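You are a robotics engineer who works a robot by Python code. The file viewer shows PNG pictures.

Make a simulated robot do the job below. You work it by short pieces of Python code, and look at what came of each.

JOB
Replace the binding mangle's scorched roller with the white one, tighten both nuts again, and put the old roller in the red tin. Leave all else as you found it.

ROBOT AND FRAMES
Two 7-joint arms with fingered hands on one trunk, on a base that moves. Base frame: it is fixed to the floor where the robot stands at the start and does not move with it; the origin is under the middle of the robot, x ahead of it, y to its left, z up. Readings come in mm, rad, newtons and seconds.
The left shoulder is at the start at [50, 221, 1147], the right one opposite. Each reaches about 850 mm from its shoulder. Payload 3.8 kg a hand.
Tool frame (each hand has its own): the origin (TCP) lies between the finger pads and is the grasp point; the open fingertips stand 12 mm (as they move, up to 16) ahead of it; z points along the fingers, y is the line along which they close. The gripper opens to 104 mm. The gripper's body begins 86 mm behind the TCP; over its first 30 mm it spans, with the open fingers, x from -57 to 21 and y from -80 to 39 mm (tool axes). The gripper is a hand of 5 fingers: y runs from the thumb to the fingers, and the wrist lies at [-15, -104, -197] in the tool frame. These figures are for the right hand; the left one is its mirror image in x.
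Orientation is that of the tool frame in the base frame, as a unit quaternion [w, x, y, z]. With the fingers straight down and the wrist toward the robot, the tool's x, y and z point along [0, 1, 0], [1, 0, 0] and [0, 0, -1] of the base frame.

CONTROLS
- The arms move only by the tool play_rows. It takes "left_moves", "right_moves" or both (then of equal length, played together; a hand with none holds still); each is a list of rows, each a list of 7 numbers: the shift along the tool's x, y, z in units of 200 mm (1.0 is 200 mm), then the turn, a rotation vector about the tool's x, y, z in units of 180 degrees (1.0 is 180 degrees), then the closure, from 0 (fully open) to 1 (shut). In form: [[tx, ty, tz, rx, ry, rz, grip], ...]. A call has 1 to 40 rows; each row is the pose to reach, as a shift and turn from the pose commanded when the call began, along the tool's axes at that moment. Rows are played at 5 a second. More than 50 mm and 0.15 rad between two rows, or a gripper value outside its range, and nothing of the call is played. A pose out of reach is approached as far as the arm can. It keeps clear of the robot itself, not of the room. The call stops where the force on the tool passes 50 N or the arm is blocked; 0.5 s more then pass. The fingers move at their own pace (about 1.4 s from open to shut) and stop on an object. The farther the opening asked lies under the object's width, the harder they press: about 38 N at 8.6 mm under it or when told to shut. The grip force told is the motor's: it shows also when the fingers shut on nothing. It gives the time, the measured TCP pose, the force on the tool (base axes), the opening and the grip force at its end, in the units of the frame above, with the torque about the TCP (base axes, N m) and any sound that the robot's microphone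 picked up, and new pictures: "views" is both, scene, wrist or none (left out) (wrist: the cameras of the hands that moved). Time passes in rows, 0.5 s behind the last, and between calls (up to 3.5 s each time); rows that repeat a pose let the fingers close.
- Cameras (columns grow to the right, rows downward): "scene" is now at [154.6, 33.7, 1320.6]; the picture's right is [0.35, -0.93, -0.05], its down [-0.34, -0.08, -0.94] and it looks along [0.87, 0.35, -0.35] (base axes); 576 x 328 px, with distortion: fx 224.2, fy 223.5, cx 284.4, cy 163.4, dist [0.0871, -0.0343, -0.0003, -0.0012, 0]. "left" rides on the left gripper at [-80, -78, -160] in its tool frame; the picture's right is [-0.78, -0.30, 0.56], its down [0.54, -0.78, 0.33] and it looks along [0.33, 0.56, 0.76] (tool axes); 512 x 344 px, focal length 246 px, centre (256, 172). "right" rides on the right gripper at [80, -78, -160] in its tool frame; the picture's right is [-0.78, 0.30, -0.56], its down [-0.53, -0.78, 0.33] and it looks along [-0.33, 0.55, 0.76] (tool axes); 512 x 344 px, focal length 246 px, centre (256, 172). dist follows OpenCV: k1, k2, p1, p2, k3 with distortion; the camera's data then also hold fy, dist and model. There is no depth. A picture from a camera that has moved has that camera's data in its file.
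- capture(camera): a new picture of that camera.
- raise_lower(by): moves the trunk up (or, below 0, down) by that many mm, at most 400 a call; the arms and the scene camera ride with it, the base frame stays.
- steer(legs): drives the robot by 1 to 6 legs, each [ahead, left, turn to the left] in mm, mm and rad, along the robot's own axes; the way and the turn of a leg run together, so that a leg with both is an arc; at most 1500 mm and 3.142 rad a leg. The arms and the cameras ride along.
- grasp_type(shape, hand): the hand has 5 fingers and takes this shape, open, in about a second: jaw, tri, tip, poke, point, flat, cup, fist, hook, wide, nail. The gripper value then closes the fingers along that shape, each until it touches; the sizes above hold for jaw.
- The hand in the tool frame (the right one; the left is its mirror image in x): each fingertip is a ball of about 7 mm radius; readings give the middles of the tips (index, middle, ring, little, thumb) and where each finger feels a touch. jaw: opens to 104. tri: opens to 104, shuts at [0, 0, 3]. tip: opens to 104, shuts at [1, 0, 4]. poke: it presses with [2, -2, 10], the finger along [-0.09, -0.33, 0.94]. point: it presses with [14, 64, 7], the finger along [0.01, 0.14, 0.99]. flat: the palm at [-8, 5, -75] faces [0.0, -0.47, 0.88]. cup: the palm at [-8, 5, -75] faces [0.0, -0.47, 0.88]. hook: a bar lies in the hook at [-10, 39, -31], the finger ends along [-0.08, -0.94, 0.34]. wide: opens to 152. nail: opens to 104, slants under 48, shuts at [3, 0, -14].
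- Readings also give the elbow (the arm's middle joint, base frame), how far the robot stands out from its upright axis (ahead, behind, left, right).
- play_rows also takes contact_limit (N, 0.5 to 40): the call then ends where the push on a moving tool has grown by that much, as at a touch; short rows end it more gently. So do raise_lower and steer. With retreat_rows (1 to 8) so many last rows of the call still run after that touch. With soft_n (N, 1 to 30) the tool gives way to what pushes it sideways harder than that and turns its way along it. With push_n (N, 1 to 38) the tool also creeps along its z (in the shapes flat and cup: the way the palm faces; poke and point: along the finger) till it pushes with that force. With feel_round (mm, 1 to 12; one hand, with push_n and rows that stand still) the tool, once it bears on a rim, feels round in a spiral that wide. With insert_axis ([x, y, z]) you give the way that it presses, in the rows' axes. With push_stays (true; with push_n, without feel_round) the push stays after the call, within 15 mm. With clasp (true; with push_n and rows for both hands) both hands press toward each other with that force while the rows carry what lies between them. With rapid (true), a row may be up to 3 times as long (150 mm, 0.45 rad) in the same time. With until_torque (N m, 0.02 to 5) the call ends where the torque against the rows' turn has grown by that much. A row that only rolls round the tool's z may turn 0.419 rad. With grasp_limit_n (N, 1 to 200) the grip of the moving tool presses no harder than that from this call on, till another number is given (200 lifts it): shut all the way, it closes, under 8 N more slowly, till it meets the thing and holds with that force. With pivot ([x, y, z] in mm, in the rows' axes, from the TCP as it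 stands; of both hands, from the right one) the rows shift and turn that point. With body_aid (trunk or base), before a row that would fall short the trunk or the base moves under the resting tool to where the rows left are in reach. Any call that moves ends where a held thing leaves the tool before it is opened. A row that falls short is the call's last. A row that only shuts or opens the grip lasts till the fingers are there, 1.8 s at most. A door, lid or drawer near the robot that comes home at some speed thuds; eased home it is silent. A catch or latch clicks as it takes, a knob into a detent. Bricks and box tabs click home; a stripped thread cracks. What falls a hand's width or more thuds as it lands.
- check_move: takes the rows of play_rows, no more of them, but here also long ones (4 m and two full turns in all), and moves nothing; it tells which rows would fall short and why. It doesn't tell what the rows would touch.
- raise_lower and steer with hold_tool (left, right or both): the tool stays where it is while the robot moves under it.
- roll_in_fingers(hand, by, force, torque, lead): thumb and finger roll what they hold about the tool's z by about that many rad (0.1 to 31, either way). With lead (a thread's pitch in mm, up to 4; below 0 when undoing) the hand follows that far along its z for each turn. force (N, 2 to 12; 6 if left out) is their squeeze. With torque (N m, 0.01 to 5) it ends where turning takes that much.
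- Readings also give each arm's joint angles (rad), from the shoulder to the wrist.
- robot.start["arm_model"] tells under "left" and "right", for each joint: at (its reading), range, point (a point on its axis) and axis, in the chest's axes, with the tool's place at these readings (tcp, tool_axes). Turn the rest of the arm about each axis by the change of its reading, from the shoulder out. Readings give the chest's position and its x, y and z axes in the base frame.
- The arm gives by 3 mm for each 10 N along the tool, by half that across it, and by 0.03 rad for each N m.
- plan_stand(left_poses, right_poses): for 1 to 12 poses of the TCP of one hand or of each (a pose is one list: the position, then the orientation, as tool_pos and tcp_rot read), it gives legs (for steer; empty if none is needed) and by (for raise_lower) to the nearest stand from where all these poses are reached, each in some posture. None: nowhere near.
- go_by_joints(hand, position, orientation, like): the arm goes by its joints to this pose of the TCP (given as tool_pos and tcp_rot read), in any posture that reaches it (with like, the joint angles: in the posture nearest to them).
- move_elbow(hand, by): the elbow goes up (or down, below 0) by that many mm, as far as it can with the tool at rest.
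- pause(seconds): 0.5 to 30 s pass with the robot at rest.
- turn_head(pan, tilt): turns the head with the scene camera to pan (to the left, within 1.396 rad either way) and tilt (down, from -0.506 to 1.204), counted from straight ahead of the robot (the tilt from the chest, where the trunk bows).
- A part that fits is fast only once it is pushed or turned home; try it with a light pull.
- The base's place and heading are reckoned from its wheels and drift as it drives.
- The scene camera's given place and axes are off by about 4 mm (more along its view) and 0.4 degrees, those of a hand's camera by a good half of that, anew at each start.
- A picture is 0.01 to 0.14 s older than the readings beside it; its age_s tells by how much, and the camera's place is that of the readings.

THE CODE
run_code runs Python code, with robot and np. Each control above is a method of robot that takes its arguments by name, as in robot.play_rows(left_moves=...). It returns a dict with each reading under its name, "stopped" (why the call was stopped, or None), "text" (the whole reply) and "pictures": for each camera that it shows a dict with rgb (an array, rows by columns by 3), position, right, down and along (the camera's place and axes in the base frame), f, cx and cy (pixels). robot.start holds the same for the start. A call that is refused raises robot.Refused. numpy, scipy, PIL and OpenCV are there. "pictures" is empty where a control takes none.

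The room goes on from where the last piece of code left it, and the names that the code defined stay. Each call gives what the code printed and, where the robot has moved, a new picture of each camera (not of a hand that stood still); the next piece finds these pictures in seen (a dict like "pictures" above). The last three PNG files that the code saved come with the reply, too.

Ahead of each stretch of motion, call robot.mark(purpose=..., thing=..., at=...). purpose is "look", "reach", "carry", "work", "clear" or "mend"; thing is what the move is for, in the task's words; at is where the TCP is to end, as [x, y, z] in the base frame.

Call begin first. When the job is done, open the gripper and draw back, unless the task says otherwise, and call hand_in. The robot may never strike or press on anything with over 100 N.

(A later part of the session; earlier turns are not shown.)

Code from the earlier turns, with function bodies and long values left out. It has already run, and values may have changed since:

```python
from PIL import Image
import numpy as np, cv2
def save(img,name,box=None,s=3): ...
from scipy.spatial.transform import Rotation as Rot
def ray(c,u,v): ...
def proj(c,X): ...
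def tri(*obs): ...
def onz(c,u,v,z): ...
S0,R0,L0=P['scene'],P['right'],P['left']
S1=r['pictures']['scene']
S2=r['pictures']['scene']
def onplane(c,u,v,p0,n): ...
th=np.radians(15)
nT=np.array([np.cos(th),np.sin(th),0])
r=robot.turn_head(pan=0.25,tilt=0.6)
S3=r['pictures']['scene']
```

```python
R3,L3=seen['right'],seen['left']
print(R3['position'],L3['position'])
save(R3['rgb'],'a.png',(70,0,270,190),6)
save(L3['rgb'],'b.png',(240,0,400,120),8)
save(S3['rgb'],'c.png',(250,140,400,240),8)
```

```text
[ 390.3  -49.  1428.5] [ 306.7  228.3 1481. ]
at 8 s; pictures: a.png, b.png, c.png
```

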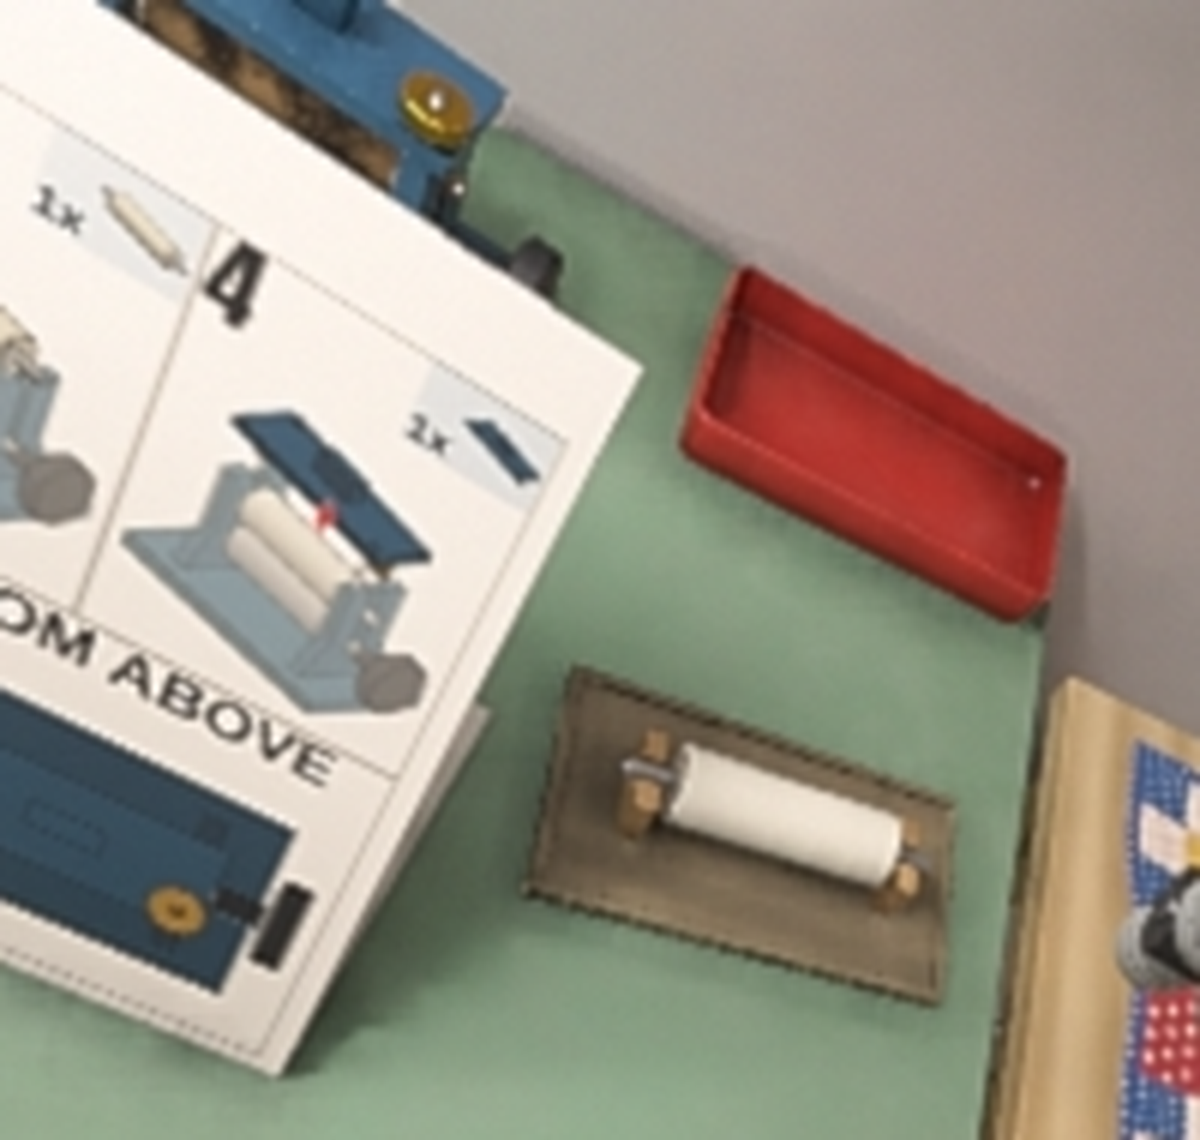

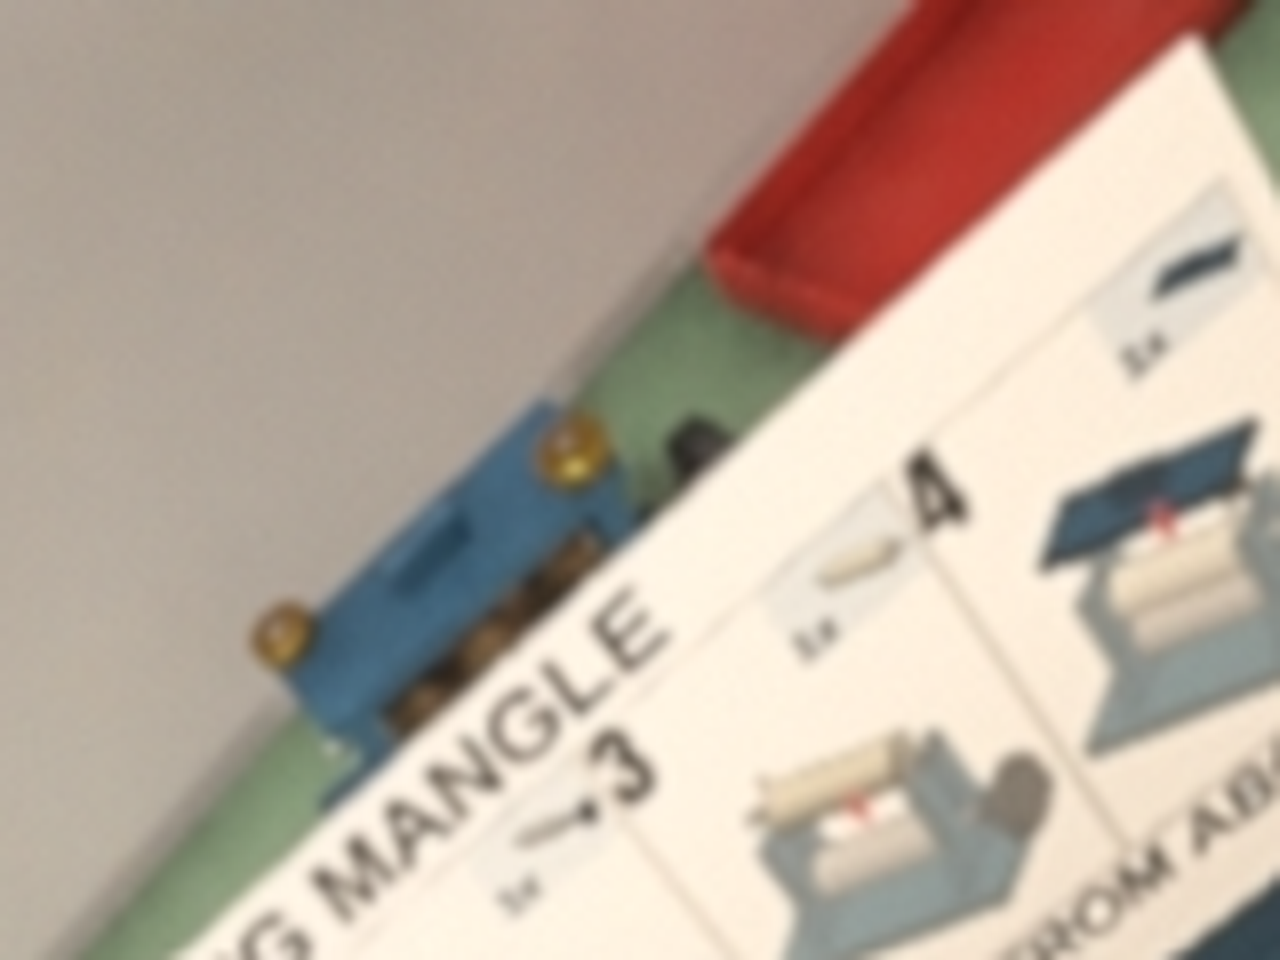

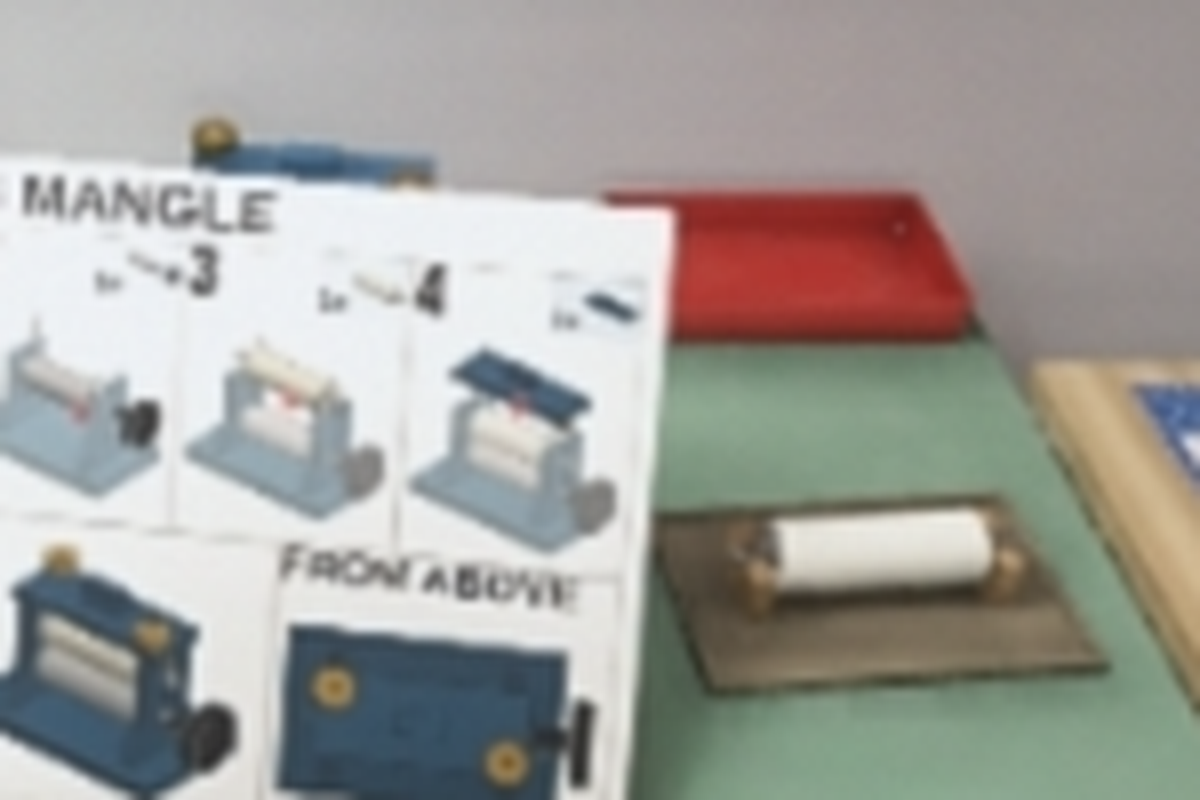

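```python
nutR=tri((R3,70+436/6,103/6),(L3,240+572/8,448/8),(S3,250+411/8,140+183/8));print('nutR',nutR)
nutL=tri((L3,240+280/8,632/8),(S3,250+214/8,140+133/8));print('nutL',nutL, onz(L3,240+280/8,632/8,nutR[0][2]),onz(S3,250+214/8,140+133/8,nutR[0][2]))
print('plate BR',tri((R3,70+505/6,92/6),(L3,240+548/8,398/8),(S3,250+434/8,140+160/8)))
print('card TR',tri((R3,70+643/6,368/6),(L3,240+1195/8,33/8),(S3,250+676/8,140+209/8),(S0,376.4,173),(S1,84.5,119.5)))
print('card BR',tri((R3,70+277/6,1077/6),(S3,327.6,250.8),(L3,449.5,118),(R0,135,135.5),(L0,454,51)))
print('card BL',tri((S3,212.4,237.8),(L3,307,218.5),(L0,267.7,199),(S0,215.6,270.6)))
print('card TL',tri((S3,217,157.2),(L0,151,92.5),(S0,229.2,165.8)))
print('tray FR',tri((R3,70+940/6,1001/6),(R0,271.7,132.5),(S3,250+1110/8,140+668/8),(S0,464.6,265),(L3,486,12)))
print('tray FL',tri((R3,70+524/6,891/6),(R0,188.2,101.5),(S3,250+708/8,140+692/8),(S0,388.4,265.4)))
print('prop',tri((R3,70+490/6,712/6),(R0,178.5,63)))
print('table FR',onz(S3,424,274.5,800),onz(R3,227,238,800),'FL',onz(S3,60.5,279,800))
print('shelf',tri((S3,463,28),(S0,512,0)))
```

```text
nutR (array([928.7, 161. , 951.7]), [3.9, 2.4, 5.6])
nutL (array([978.7, 288.5, 931.2]), [3.0, 3.0]) [957.6 285.2 951.7] [943.3 279.7 951.7]
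plate BR (array([976.2, 155. , 938.2]), [3.9, 2.4, 5.6])
card TR (array([ 745.9,   15.8, 1081.9]), [4.4, 4.5, 4.4, 4.9, 4.2])
card BR (array([ 5.954e+02, -4.000e-01,  8.259e+02]), [2.0, 5.9, 1.6, 1.8, 2.4])
card BL (array([561.8, 429.1, 798.3]), [3.6, 1.1, 2.3, 2.1])
card TL (array([ 686.4,  426.4, 1087.4]), [1.9, 5.7, 3.9])
tray FR (array([ 795.8, -226.7,  813.1]), [5.1, 6.8, 7.5, 5.7, 8.1])
tray FL (array([724.4, -34.3, 811.3]), [4.2, 4.9, 4.3, 4.3])
prop (array([786.9,  24. , 822.8]), [0.2, 0.2])
table FR [ 604.7 -312.9  800. ] [ 608.7 -314.1  800. ] FL [308.2 808.6 800. ]
shelf (array([ 979.7, -268.4, 1464.3]), [16.3, 16.3])
at 8 s; pictures: none, as the robot has not moved
```

```python
def Rtool(yaw,pitch=0,roll=0):
    # fingers down, tool y pointing along yaw; pitch>0 tips the fingers forward
    R0_=np.array([[0,1,0],[1,0,0],[0,0,-1]],float).T
    return Rot.from_euler('z',yaw).as_matrix()@Rot.from_euler('y',-pitch).as_matrix()@Rot.from_euler('x',roll).as_matrix()@R0_
def quat(R):
    q=Rot.from_matrix(R).as_quat();return [float(q[3]),float(q[0]),float(q[1]),float(q[2])]
def Rq(q): return Rot.from_quat([q[1],q[2],q[3],q[0]]).as_matrix()
def pose(p,R): return [float(a) for a in p]+quat(R)
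yaw=np.radians(12)
pl=[pose([929,161,945],Rtool(yaw)),pose([955,285,945],Rtool(yaw)),pose([942,223,900],Rtool(yaw))]
for name,kw in [('R',dict(right_poses=pl)),('L',dict(left_poses=pl)),('both',dict(left_poses=pl[1:2],right_poses=pl[0:1]+pl[2:]))]:
    try:
        r=robot.plan_stand(**kw);print(name,r['text'] if 'text' in r else r)
    except Exception as e: print(name,e)
save(L3['rgb'],'a.png',(352,224,512,344),6)
save(R3['rgb'],'b.png',(0,224,200,344),6)
for z in (100,200,300,400):
    print(z,onz(L3,465,312,z),onz(L0,470,315,z),onz(R3,20,322,z))
print(tri((L3,452,322),(L0,452,335)))
```

```text
R legs: [[150.0, 150.0, 0.0], [0.0, 0.0, 1.047]]
by: -300.0
L legs: [[225.0, 0.0, 0.0], [0.0, 0.0, -0.262]]
by: -300.0
both legs: None
by: None
100 [179.3 209.6 100. ] [182.6 206.3 100. ] [218.7  25.9 100. ]
200 [188.6 211.  200. ] [193.4 208.3 200. ] [231.6  20.3 200. ]
300 [197.8 212.3 300. ] [204.2 210.2 300. ] [244.5  14.6 300. ]
400 [207.  213.7 400. ] [215.  212.1 400. ] [257.4   9.  400. ]
(array([221.3, 257.1, 646.9]), [3.6, 3.6])
at 8 s; pictures: scene, a.png, b.png
```

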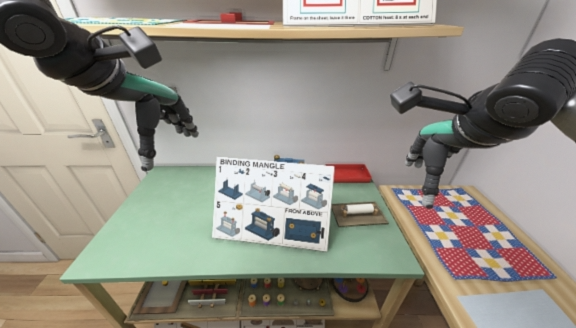

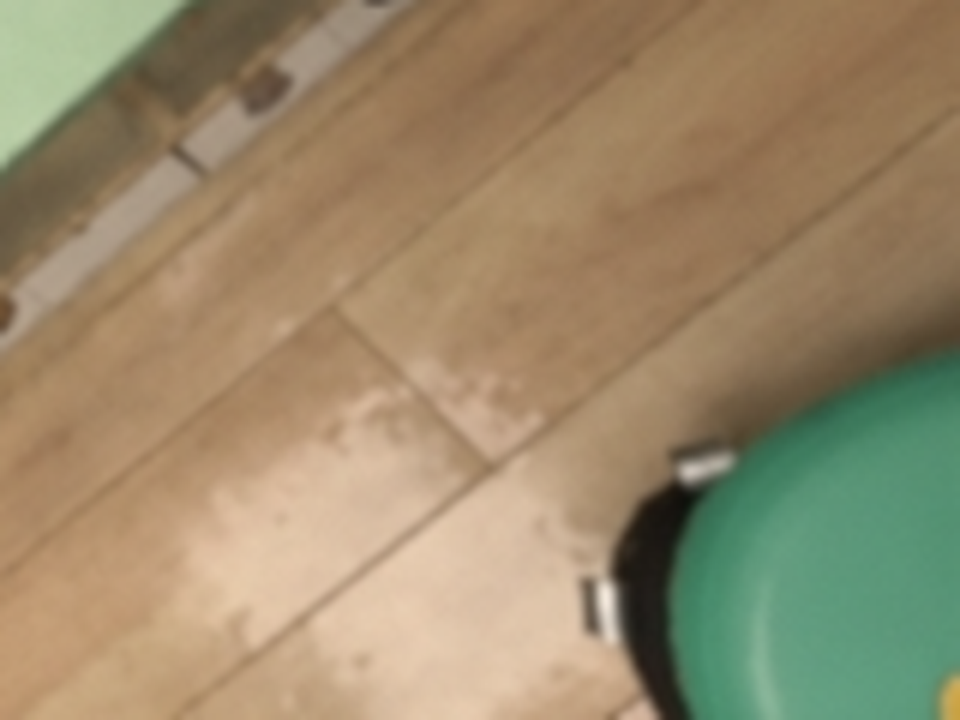

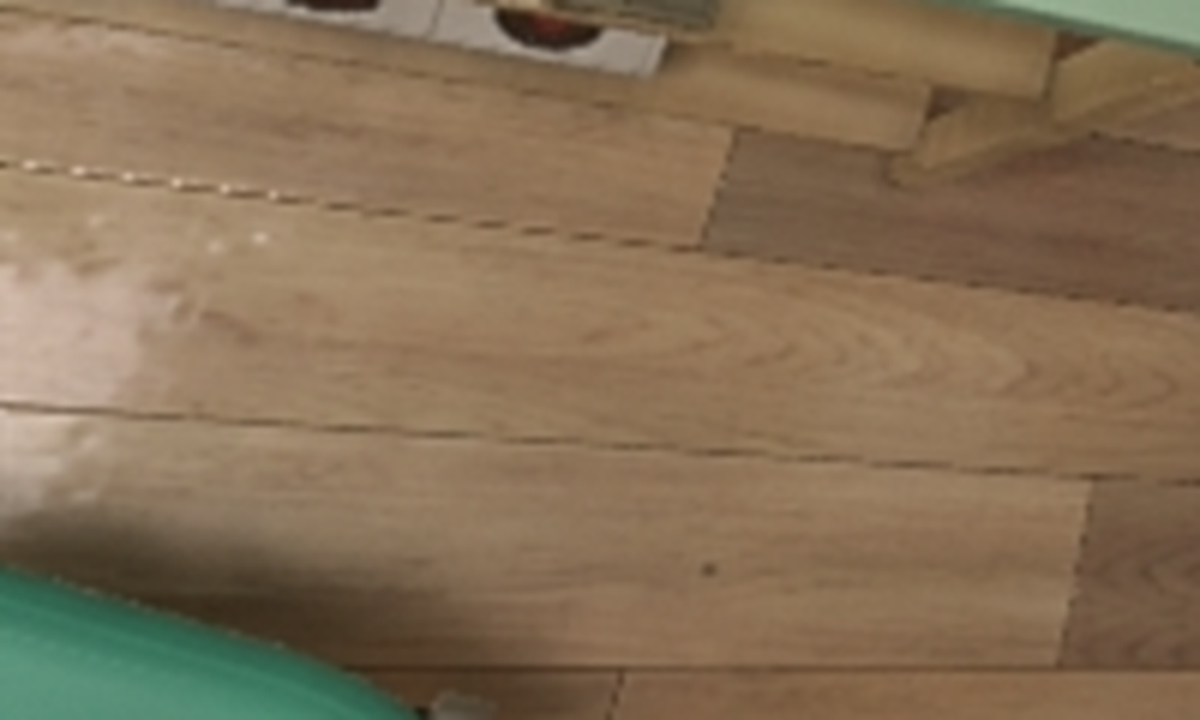

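```python
import scipy, itertools
from scipy.optimize import least_squares
views={'S0':S0,'S1':S1,'S2':S2,'S3':S3,'R0':R0,'R3':R3,'L0':L0,'L3':L3}
def CR(c): return np.array([c['right'],c['down'],c['along']],float).T
for n,p,q,c in [('R0',[470.1,-128.4,1049.5],[0,.707,.707,0],R0),('R3',[471.4,-128.6,1267.9],[.002,.707,.707,.002],R3),('L0',[385.5,308.5,1100.8],[-.001,.706,.708,0],L0),('L3',[386.7,309.2,1320.2],[.001,.707,.707,.002],L3)]:
    T=Rq(q);print(n,(T.T@(c['position']-np.array(p))).round(1),(T.T@CR(c)).T.round(3).tolist())
sift=cv2.SIFT_create(contrastThreshold=0.02)
def feats(c,s=3):
    g=cv2.cvtColor(c['rgb'].astype(np.uint8),cv2.COLOR_RGB2GRAY)
    g=cv2.resize(g,None,fx=s,fy=s,interpolation=cv2.INTER_CUBIC)
    k,d=sift.detectAndCompute(g,None)
    return np.array([[(a.pt[0]+.5-.25)/s,(a.pt[1]+.5-.25)/s] for a in k]),d
F={n:feats(c) for n,c in views.items()}
print({n:len(F[n][0]) for n in F})
bf=cv2.BFMatcher()
def match(a,b):
    out=[]
    for m,n in bf.knnMatch(F[a][1],F[b][1],k=2):
        if m.distance<0.75*n.distance:
            pa,pb=F[a][0][m.queryIdx],F[b][0][m.trainIdx]
            X,e=tri((views[a],*pa),(views[b],*pb))
            dist=np.linalg.norm(X-views[a]['position'])
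            if max(e)<0.012*dist and 450<dist<2500 and (X-views[a]['position'])@views[a]['along']>0 and X[0]>500: out.append((pa,pb,X))
    return out
MM={}
for a,b in itertools.combinations(views,2):
    MM[a,b]=match(a,b);print(a,b,len(MM[a,b]),end='; ')
```

```text
R0 [  80.3  -78.5 -160.3] [[-0.777, 0.295, -0.556], [-0.533, -0.778, 0.333], [-0.334, 0.555, 0.762]]
R3 [  79.6  -80.2 -161.1] [[-0.776, 0.297, -0.557], [-0.535, -0.777, 0.332], [-0.334, 0.556, 0.761]]
L0 [ -79.2  -78.1 -161.1] [[-0.775, -0.299, 0.557], [0.538, -0.774, 0.333], [0.332, 0.557, 0.761]]
L3 [ -80.7  -79.3 -161.3] [[-0.776, -0.296, 0.557], [0.535, -0.777, 0.333], [0.334, 0.556, 0.761]]
{'S0': 1724, 'S1': 2089, 'S2': 2052, 'S3': 2946, 'R0': 2459, 'R3': 2905, 'L0': 1129, 'L3': 999}
S0 S1 80; S0 S2 163; S0 S3 193; S0 R0 22; S0 R3 57; S0 L0 124; S0 L3 174; S1 S2 72; S1 S3 88; S1 R0 39; S1 R3 164; S1 L0 45; S1 L3 52; S2 S3 100; S2 R0 21; S2 R3 82; S2 L0 271; S2 L3 149; S3 R0 29; S3 R3 47; S3 L0 79; S3 L3 166; R0 R3 48; R0 L0 17; R0 L3 5; R3 L0 54; R3 L3 68; L0 L3 82;
at 8 s; pictures: none, as the robot has not moved
```

```python
def rays_cam(c,pts):
    pts=np.atleast_2d(np.array(pts,float))
    if c.get('dist') is not None:
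        K=np.array([[c['f'],0,c['cx']],[0,c.get('fy',c['f']),c['cy']],[0,0,1]])
        p=cv2.undistortPointsIter(pts[:,None,:],K,np.array(c['dist'],float),None,None,(3,100,1e-9))[:,0]
    else: p=(pts-[c['cx'],c['cy']])/c['f']
    d=np.c_[p,np.ones(len(p))];return d/np.linalg.norm(d,axis=1)[:,None]
def corr(c,m):
    R=CR(c);U,_,Vt=np.linalg.svd(R);R=U@Vt
    p=np.array(c['position'])+R@m[3:6];R2=R@Rot.from_rotvec(m[:3]).as_matrix()
    d=dict(c);d.update(position=p,right=R2[:,0],down=R2[:,1],along=R2[:,2]);return d
def bundle(views,MM,extra=None,verbose=True):
    names=list(views);cams='SRL'
    D={k:(rays_cam(views[k[0]],[m[0] for m in v]),rays_cam(views[k[1]],[m[1] for m in v]),np.array([m[2] for m in v])) for k,v in MM.items() if len(v)>=5}
    sig={'S':np.r_[[np.radians(.4)/1.5]*3,3,3,6],'R':np.r_[[np.radians(.25)/1.5]*3,1.7,1.7,3.5]};sig['L']=sig['R']
    sv=np.r_[[.001]*3,[.7]*3]
    def unpack(x):
        M={c:x[6*i:6*i+6]*sig[c] for i,c in enumerate(cams)}
        return M,{n:corr(views[n],M[n[0]]+x[18+6*i:24+6*i]*sv) for i,n in enumerate(names)}
    def res(x):
        M,V=unpack(x);out=[]
        for (a,b),(da,db,X) in D.items():
            A=da@CR(V[a]).T;B=db@CR(V[b]).T;t=V[b]['position']-V[a]['position']
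            na=np.cross(t,A);nb=np.cross(t,B)
            e=np.sum(na*B,1)/np.sqrt(np.sum(na**2,1)+np.sum(nb**2,1))*235/0.35
            e=np.sign(e)*np.sqrt(2*np.log1p(e*e/2))*min(1,np.sqrt(40/len(e)))
            out.append(e)
        if extra: out.append(extra(V))
        return np.concatenate(out+[x])
    s=least_squares(res,np.zeros(18+6*len(names)))
    M,V=unpack(s.x)
    C=np.linalg.inv(s.jac.T@s.jac)
    if verbose:
        print('cost',0.5*np.sum(res(0*s.x)**2),s.cost)
        for i,c in enumerate(cams):
            sd=np.sqrt(np.diag(C)[6*i:6*i+6])*sig[c]
            print(c,np.degrees(M[c][:3]).round(2),M[c][3:].round(1),'+-',np.degrees(sd[:3]).round(2),sd[3:].round(1))
    return M,V
MT,V=bundle(views,MM)
def T(**k): return tri(*[(V[n],*p) for n,p in k.items()])
print('nutR',T(R3=(70+436/6,103/6),L3=(240+572/8,448/8),S3=(250+411/8,140+183/8)))
print('nutL',T(L3=(240+280/8,632/8),S3=(250+214/8,140+133/8)))
print('card TR',T(R3=(70+643/6,368/6),L3=(240+1195/8,33/8),S3=(250+676/8,140+209/8),S0=(376.4,173),S1=(84.5,119.5)))
print('card BR',T(R3=(70+277/6,1077/6),S3=(327.6,250.8),L3=(449.5,118),R0=(135,135.5),L0=(454,51)))
print('card BL',T(S3=(212.4,237.8),L3=(307,218.5),L0=(267.7,199),S0=(215.6,270.6)))
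print('card TL',T(S3=(217,157.2),L0=(151,92.5),S0=(229.2,165.8)))
print('tray FR',T(R3=(70+940/6,1001/6),R0=(271.7,132.5),S3=(250+1110/8,140+668/8),S0=(464.6,265),L3=(486,12)))
print('tray FL',T(R3=(70+524/6,891/6),R0=(188.2,101.5),S3=(250+708/8,140+692/8),S0=(388.4,265.4)))
print('prop',T(R3=(70+490/6,712/6),R0=(178.5,63)))
```

```text
cost 1600.8714338286518 355.2487099498488
S [ 0.18 -0.03 -0.25] [-1.7 -4.2  4.5] +- [0.07 0.1  0.07] [0.9 1.4 1.1]
R [-0.06 -0.09  0.  ] [1.4 0.4 2.1] +- [0.1 0.1 0.1] [1.1 1.1 1.6]
L [-0.02 -0.08 -0.04] [ 1.8 -0.3  2.3] +- [0.1  0.09 0.09] [1.1 1.1 1.6]
nutR (array([929. , 161.7, 953.9]), [0.1, 0.8, 0.9])
nutL (array([956.8, 285.7, 951. ]), [0.1, 0.1])
card TR (array([ 745. ,   17.1, 1086.2]), [0.3, 0.6, 0.7, 0.4, 1.2])
card BR (array([ 5.968e+02, -1.000e-01,  8.270e+02]), [1.2, 2.3, 1.6, 1.5, 0.6])
card BL (array([555.3, 421.6, 816.7]), [1.3, 1.7, 2.0, 1.7])
card TL (array([ 693.3,  430.5, 1087.3]), [0.6, 0.7, 0.5])
tray FR (array([ 789.9, -220.9,  824.5]), [0.9, 1.2, 1.8, 1.4, 3.6])
tray FL (array([718.7, -33.1, 824.7]), [0.8, 1.6, 0.7, 0.3])
prop (array([789.3,  22.7, 819.1]), [0.3, 0.3])
at 8 s; pictures: none, as the robot has not moved
```

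```python
ZT=819
tFR=onz(V['S3'],424,274.5,ZT);tFL=onz(V['S3'],60.5,279,ZT);print(tFR,tFL,onz(V['R3'],227,238,ZT),onz(V['S2'],218.5,165.5,ZT))
tT=(tFL-tFR)/np.linalg.norm(tFL-tFR);nT=np.array([tT[1],-tT[0],0]);print('table yaw',np.degrees(np.arctan2(nT[1],nT[0])))
def dl(p): p=np.array(p,float)-tFR; return np.array([p@nT,p@tT,p[2]+ZT]).round(1)
def fromdl(d,l,z): p=tFR+d*nT+l*tT; p[2]=z; return p
print('back',dl(onz(V['S3'],153,166,ZT)),dl(onz(V['R3'],70+500/6,130/6,ZT)))
for n,p in dict(nutR=[929,161.7,954],nutL=[956.8,285.7,951],cTR=[745,17,1086],cTL=[693,430,1087],cBR=[597,0,820],cBL=[555,421,820],prop=[789,23,819],base=[0,0,0]).items(): print(n,dl(p))
for nm,px in dict(tinBL=(70+750/6,266/6),tinBR=(70+1068/6,460/6),tinFRtop=(70+1035/6,590/6),tinFLtop=(70+690/6,415/6)).items(): p=onz(V['R3'],*px,852);print(nm,p,dl(p))
print('tin BR',T(R3=(70+1068/6,460/6),R0=(288.5,26.5),S3=(250+918/8,140+194/8),S0=(411.6,191)))
for nm,px in dict(FL=(70+524/6,891/6),FR=(70+940/6,1001/6),BR=(70+957/6,803/6),BL=(70+572/6,664/6)).items(): p=onz(V['R3'],*px,824);print('tray',nm,p,dl(p))
print('white L',T(R3=(70+628/6,767/6),R0=(210,74),S3=(250+736/8,140+552/8)))
print('white R',T(R3=(70+933/6,862/6),R0=(270.5,102)))
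for z in (1460,1470,1480,1490):
    print('shelf',z,dl(onz(V['S3'],463,27.5,z)),dl(onz(V['S3'],200,27,z)),dl(onz(V['S0'],27,21,z)),dl(onz(V['S0'],300,0,z)),'under',dl(onz(V['S3'],461,36,z)),dl(onz(V['S0'],28,29,z)),dl(onz(V['S0'],300,9,z)))
print('shelf at wall',dl(onplane(V['S0'],145,46,fromdl(610,0,0),nT)))
print('leg foot',dl(onz(V['R3'],150,254,0)))
for z in (700,750,800): print('bench',z,dl(onz(V['S3'],379,186,z)),dl(onz(V['R3'],70+1072/6,678/6,z)),dl(onz(V['R0'],288.5,74,z)),dl(onz(V['S3'],445,328,z)))
```

```text
[ 603. -303.  819.] [308.7 789.9 819. ] [ 602.1 -307.   819. ] [309.3 790.8 819. ]
table yaw 15.071308250030516
back [ 608.9 1141.6  819. ] [606.2 352.5 819. ]
nutR [435.6 363.9 954. ]
nutL [494.7 476.5 951. ]
cTR [ 220.3  272.1 1086. ]
cTL [ 277.5  684.4 1087. ]
cBR [ 73.  294.1 820. ]
cBL [141.9 711.6 820. ]
prop [264.4 266.4 819. ]
base [-503.5  449.4    0. ]
tinBL [1099.7   58.   852. ] [573.5 219.4 852. ]
tinBR [1148.2 -140.7  852. ] [568.6  15.  852. ]
tinFRtop [1039.4 -160.   852. ] [458.6  24.6 852. ]
tinFLtop [981.6  33.6 852. ] [453.1 226.6 852. ]
tin BR (array([1142.5, -137.5,  857.4]), [2.6, 1.2, 0.8, 2.0])
tray FL [719.  -32.3 824. ] [182.4 231.2 824. ]
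tray FR [ 790.2 -220.1  824. ] [202.3  31.4 824. ]
tray BR [ 901.5 -182.1  824. ] [319.7  39.1 824. ]
tray BL [833.3   8.3 824. ] [303.3 240.7 824. ]
white L (array([778.3, -38.5, 860.5]), [0.4, 1.7, 2.0])
white R (array([ 839.4, -178.9,  850.2]), [0.3, 0.3])
shelf 1460 [ 520.  -173.9 1460. ] [ 593.3  753.5 1460. ] [ 188.  1047.7 1460. ] [ 181.6  459.7 1460. ] under [ 263.8   -5.  1460. ] [ 253.8 1127.8 1460. ] [ 240.5  461.7 1460. ]
shelf 1470 [ 380.5  -80.1 1470. ] [ 442.8  707.8 1470. ] [ 226.6 1091.7 1470. ] [ 219.6  460.9 1470. ] under [ 162.8   63.5 1470. ] [ 297.2 1177.7 1470. ] [ 282.9  463.1 1470. ]
shelf 1480 [ 241.    13.8 1480. ] [ 292.3  662.2 1480. ] [ 265.1 1135.8 1480. ] [ 257.7  462.  1480. ] under [  61.9  131.8 1480. ] [ 340.4 1227.7 1480. ] [ 325.3  464.4 1480. ]
shelf 1490 [ 101.6  107.6 1490. ] [ 141.8  616.5 1490. ] [ 303.7 1179.9 1490. ] [ 295.7  463.1 1490. ] under [ -39.1  200.2 1490. ] [ 383.8 1277.6 1490. ] [ 367.7  465.6 1490. ]
shelf at wall [ 610.  1075.6 1461.5]
leg foot [18.5 21.2  0. ]
bench 700 [575.8 -95.8 700. ] [556.3 -86.  700. ] [ 604.6 -112.5  700. ] [-99.4 -50.6 700. ]
bench 750 [516.3 -62.8 750. ] [508.6 -59.6 750. ] [531.8 -72.  750. ] [-118.   -20.3  750. ]
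bench 800 [456.9 -29.7 800. ] [460.8 -33.2 800. ] [458.8 -31.7 800. ] [-136.6   10.   800. ]
at 8 s; pictures: none, as the robot has not moved
```

```python
AM=robot.start['arm_model']
def fk(side,q):
    m=AM[side];R=np.eye(3);t=np.zeros(3);pts=[];axs=[]
    for i in range(7):
        p=np.array(m['point'][i]);a=np.array(m['axis'][i]);a=a/np.linalg.norm(a)
        pts.append(R@p+t);axs.append(R@a)
        th=q[i]-m['at'][i];Kx=np.array([[0,-a[2],a[1]],[a[2],0,-a[0]],[-a[1],a[0],0]])
        Ri=np.eye(3)+np.sin(th)*Kx+(1-np.cos(th))*Kx@Kx
        t=R@(p-Ri@p)+t;R=R@Ri
    return R@np.array(m['tcp'])+t,R@np.array(m['tool_axes']).T,np.array(pts),np.array(axs)
print(fk('right',[1.229,0.754,-0.911,2.049,0.92,-1.747,0.995])[0]+[-30.1,.4,1373.3])
for q4 in (0.035,0.3,0.6,0.9,1.2):
    _,_,pt,_=fk('right',[1,1,0,q4,0,0,0]);print(q4,np.linalg.norm(pt[5]-pt[1]).round(1))
# lower shelves' front edges
print('mid shelf corner',dl(T(R3=(1050/6,224+97/6),R0=(780/4,922/4),S1=(241.5,277))[0]),'low',dl(T(R3=(920/6,224+148/6),R0=(668/4,973/4))[0]))
for px in [(452,325),(469,301),(454,318)]: print(onz(V['L3'],*px,60))
def ik(side,p,R,q0,elb=None):
    rg=np.array(AM[side]['range']);lo=rg[:,0]+.03;hi=rg[:,1]-.03
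    q=np.clip(np.array(q0,float),lo,hi)
    for it in range(80):
        t,Rt,pts,axs=fk(side,q)
        e=np.r_[(p-t)/300,Rot.from_matrix(R@Rt.T).as_rotvec()]
        J=np.r_[np.cross(axs,t-pts).T/300,axs.T]
        if elb is not None:
            Je=np.zeros(7);Je[:3]=np.cross(axs[:3],pts[3]-pts[:3])[:,2]/300
            w=0.3;e=np.r_[e,w*(elb-pts[3][2])/300];J=np.r_[J,w*Je[None]]
        dq=J.T@np.linalg.solve(J@J.T+1e-3*np.eye(len(e)),e)
        dq*=min(1,0.3/np.abs(dq).max());q=np.clip(q+dq,lo,hi)
        if np.abs(dq).max()<1e-4:break
    t,Rt,pts,axs=fk(side,q)
    return q,np.linalg.norm(p-t),np.linalg.norm(Rot.from_matrix(R@Rt.T).as_rotvec()),pts,axs
card=[np.array(x,float) for x in ([597,0,820],[555,421,820],[693,430,1087],[745,17,1087],[789,23,819],[747,444,819])]
g=np.linspace(0,1,25)
CP=np.array([(card[0]*(1-a)+card[1]*a)*(1-b)+(card[3]*(1-a)+card[2]*a)*b for a in g for b in g]+[(card[4]*(1-a)+card[5]*a)*(1-b)+(card[3]*(1-a)+card[2]*a)*b for a in g for b in g])
def segd(Pn,a,b):
    u=b-a;t=np.clip((Pn-a)@u/(u@u),0,1);return np.linalg.norm(Pn-a-t[:,None]*u,axis=1).min()
def clear(pts,axs,p,R,CP=None):
    CP=globals()['CP'] if CP is None else CP
    w=pts[5];cam=p+R@[80,-78,-160]
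    return dict(fore=segd(CP,pts[3],w)-42,hous=segd(CP,w-axs[5]*70,w+axs[5]*70)-42,cam=segd(CP,cam,w+R@[0,30,30])-32,hand=segd(CP,w,p+R@[-17,0,-70])-50,elb=segd(CP,pts[3],pts[1])-70)
yT=np.arctan2(nT[1],nT[0])
keys=dict(nutR=(fromdl(436,364,948),0),nutL=(fromdl(495,476,948),0),nutLup=(fromdl(495,476,1000),0),roll=(fromdl(465,420,905),0),tin=(fromdl(510,125,845),0),white=(fromdl(262,133,852),.1),park=(fromdl(120,140,828),0),park2=(fromdl(385,110,828),0))
def trunk(z): 
    f=(1373.3-z)/221.3; return np.array([-30.1+42.1*f,0,z]),0.141*f
def evalstand(phi,l0,z,dc,verbose=True):
    b=fromdl(dc,l0,0);Rb=Rot.from_euler('z',yT+phi).as_matrix();c,pt=trunk(z)
    Rc=Rb@Rot.from_euler('y',pt).as_matrix();c=b+Rb@c;out={}
    for k,(p,yw) in keys.items():
        R=Rtool(yT+yw);res=[]
        for el in (-160,-110,-60,-10):
            q,e,er,pts,axs=ik('right',Rc.T@(p-c),Rc.T@R,[1.0,1.3,-0.9,1.0,0.5,-1,0.5],el)
            if e<2 and er<.02:
                cl=clear(pts@Rc.T+c,axs@Rc.T,p,R);res.append((el,int(min(cl.values())),round(q[3],2)))
        out[k]=res
    if verbose:
        print('phi',round(np.degrees(phi)),'l0',l0,'z',z,'dc',dc)
        for k in out: print('   ',k,out[k])
    return out
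for phi,dc in ((60,-325),(75,-320),(90,-300)):
    for l0 in (400,):
        for z in (1373,1280):
            evalstand(np.radians(phi),l0,z,dc)
```

```text
[ 469.23886942 -127.53431346 1268.55570138]
0.035 621.0
0.3 622.0
0.6 610.0
0.9 584.3
1.2 545.6
mid shelf corner [ 34.4  30.8 433.5] low [31.9 30.8 99.7]
[150.9 279.9  60. ]
[207.  173.9  60. ]
[170.2 258.4  60. ]
phi 60 l0 400 z 1373 dc -325
    nutR [(-160, 14, np.float64(1.38)), (-110, 8, np.float64(1.38)), (-60, 4, np.float64(1.38))]
    nutL [(-160, 52, np.float64(0.84)), (-110, 50, np.float64(0.84)), (-60, 47, np.float64(0.84))]
    nutLup [(-160, 77, np.float64(1.01)), (-110, 76, np.float64(1.01)), (-60, 72, np.float64(1.01)), (-10, 69, np.float64(1.01))]
    roll [(-160, 23, np.float64(1.03)), (-110, 18, np.float64(1.03)), (-60, 17, np.float64(1.03))]
    tin []
    white [(-160, 41, np.float64(1.61))]
    park []
    park2 [(-160, 70, np.float64(0.99)), (-110, 73, np.float64(0.98))]
phi 60 l0 400 z 1280 dc -325
    nutR [(-160, 5, np.float64(1.62)), (-110, 13, np.float64(1.62)), (-60, 8, np.float64(1.62)), (-10, 5, np.float64(1.62))]
    nutL [(-160, -3, np.float64(1.19)), (-110, 27, np.float64(1.19)), (-60, 50, np.float64(1.19)), (-10, 47, np.float64(1.19))]
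    nutLup [(-160, 14, np.float64(1.25)), (-110, 41, np.float64(1.25)), (-60, 76, np.float64(1.25)), (-10, 73, np.float64(1.25))]
    roll [(-160, -19, np.float64(1.36)), (-110, 8, np.float64(1.36)), (-60, 18, np.float64(1.36)), (-10, 16, np.float64(1.36))]
    tin [(-160, 63, np.float64(0.59)), (-110, 93, np.float64(0.59))]
    white [(-160, 41, np.float64(1.88)), (-10, 41, np.float64(1.88))]
    park []
    park2 [(-160, 71, np.float64(1.35)), (-110, 72, np.float64(1.35)), (-60, 73, np.float64(1.35)), (-10, 73, np.float64(1.35))]
phi 75 l0 400 z 1373 dc -320
    nutR [(-160, 16, np.float64(1.52)), (-110, 9, np.float64(1.52)), (-60, 5, np.float64(1.52)), (-10, 5, np.float64(1.52))]
    nutL [(-160, 53, np.float64(1.13)), (-110, 49, np.float64(1.13)), (-60, 46, np.float64(1.13))]
    nutLup [(-160, 77, np.float64(1.26)), (-110, 75, np.float64(1.26)), (-10, 69, np.float64(1.26))]
    roll [(-160, 22, np.float64(1.23)), (-110, 18, np.float64(1.23)), (-10, 25, np.float64(1.23))]
    tin []
    white []
    park []
    park2 []
phi 75 l0 400 z 1280 dc -320
    nutR [(-160, 8, np.float64(1.72)), (-110, 15, np.float64(1.72)), (-60, 10, np.float64(1.72)), (-10, 7, np.float64(1.72))]
    nutL [(-160, 0, np.float64(1.38)), (-110, 32, np.float64(1.38)), (-60, 49, np.float64(1.38)), (-10, 47, np.float64(1.38))]
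    nutLup [(-160, 17, np.float64(1.44)), (-110, 46, np.float64(1.44)), (-60, 75, np.float64(1.44)), (-10, 72, np.float64(1.45))]
    roll [(-160, -16, np.float64(1.51)), (-110, 10, np.float64(1.51)), (-60, 18, np.float64(1.51)), (-10, 16, np.float64(1.51))]
    tin [(-160, 28, np.float64(0.52)), (-110, 68, np.float64(0.52))]
    white []
    park []
    park2 [(-60, 71, np.float64(1.29)), (-10, 73, np.float64(1.29))]
phi 90 l0 400 z 1373 dc -300
    nutR [(-160, 20, np.float64(1.61)), (-10, 4, np.float64(1.61))]
    nutL [(-160, 53, np.float64(1.33)), (-110, 49, np.float64(1.33)), (-60, 46, np.float64(1.33)), (-10, 46, np.float64(1.33))]
    nutLup [(-160, 77, np.float64(1.45)), (-110, 75, np.float64(1.45)), (-60, 71, np.float64(1.45)), (-10, 69, np.float64(1.45))]
    roll [(-160, 22, np.float64(1.38)), (-110, 18, np.float64(1.38)), (-60, 17, np.float64(1.38)), (-10, 24, np.float64(1.38))]
    tin []
    white []
    park []
    park2 []
phi 90 l0 400 z 1280 dc -300
    nutR [(-160, 10, np.float64(1.77))]
    nutL [(-160, 5, np.float64(1.53)), (-110, 36, np.float64(1.53)), (-60, 50, np.float64(1.53)), (-10, 47, np.float64(1.53))]
    nutLup [(-160, 22, np.float64(1.59)), (-110, 55, np.float64(1.59)), (-60, 76, np.float64(1.59)), (-10, 73, np.float64(1.59))]
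    roll [(-160, -14, np.float64(1.61)), (-60, 19, np.float64(1.61)), (-10, 17, np.float64(1.61))]
    tin []
    white []
    park []
    park2 []
at 8 s; pictures: none, as the robot has not moved
```

```python
from PIL import ImageDraw
def overlay(c,items,name,box=None,s=3):
    im=Image.fromarray(c['rgb'].astype(np.uint8))
    box=box or (0,0,im.width,im.height)
    im=im.crop(box);im=im.resize((int(im.width*s),int(im.height*s)),Image.LANCZOS);d=ImageDraw.Draw(im)
    for it in items:
        pts,col=it[0],it[1]
        pts=np.atleast_2d(np.array(pts,float))
        pts=pts[(pts-c['position'])@c['along']>20]
        if not len(pts):continue
        uv=(proj(c,pts)-box[:2])*s
        if len(it)>2 and it[2]=='line': d.line([tuple(p) for p in uv],fill=col,width=1)
        else:
            for u,v in uv:d.ellipse([u-2,v-2,u+2,v+2],fill=col)
    im.save(name)
def circle(c,a,r,n=40):
    a=np.array(a,float);a/=np.linalg.norm(a);u=np.cross(a,[.3,.5,.8]);u/=np.linalg.norm(u);v=np.cross(a,u);t=np.linspace(0,2*np.pi,n)
    return np.array(c)+r*(np.outer(np.cos(t),u)+np.outer(np.sin(t),v))
def armitems(side,q,c,Rc):
    t,R,pts,axs=fk(side,q);pts=pts@Rc.T+c;axs=axs@Rc.T;w=pts[5];s=1 if side=='right' else -1
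    it=[(pts,'red'),(pts[3:6],'red','line')]
    for k,col in((-40,'yellow'),(0,'cyan'),(80,'lime')): it.append((circle(w+s*axs[5]*k,axs[5],33),col,'line'))
    f=(pts[4]-w)/np.linalg.norm(pts[4]-w)
    for k in (60,150): it.append((circle(w+f*k,f,30),'magenta','line'))
    it.append((circle(pts[3],axs[3],55),'orange','line'))
    return it
Rc0=np.array(robot.start['chest axes']).T;c0=np.array(robot.start['chest position'])
overlay(V['S1'],armitems('right',robot.start['right_joint angles'],c0,Rc0),'a.png',None,2.5)
overlay(V['S3'],armitems('right',[1.229,0.754,-0.911,2.049,0.92,-1.747,0.995],np.array([-30.1,.4,1373.3]),np.eye(3))+armitems('left',[0.291,1.703,0.152,2.25,1.534,-1.332,0.716],np.array([-30.1,.4,1373.3]),np.eye(3)),'b.png',None,2.5)
overlay(V['S2'],armitems('left',robot.start['left_joint angles'],c0,Rc0),'c.png',None,2.5)
```

```text
at 8 s; pictures: a.png, b.png, c.png
```

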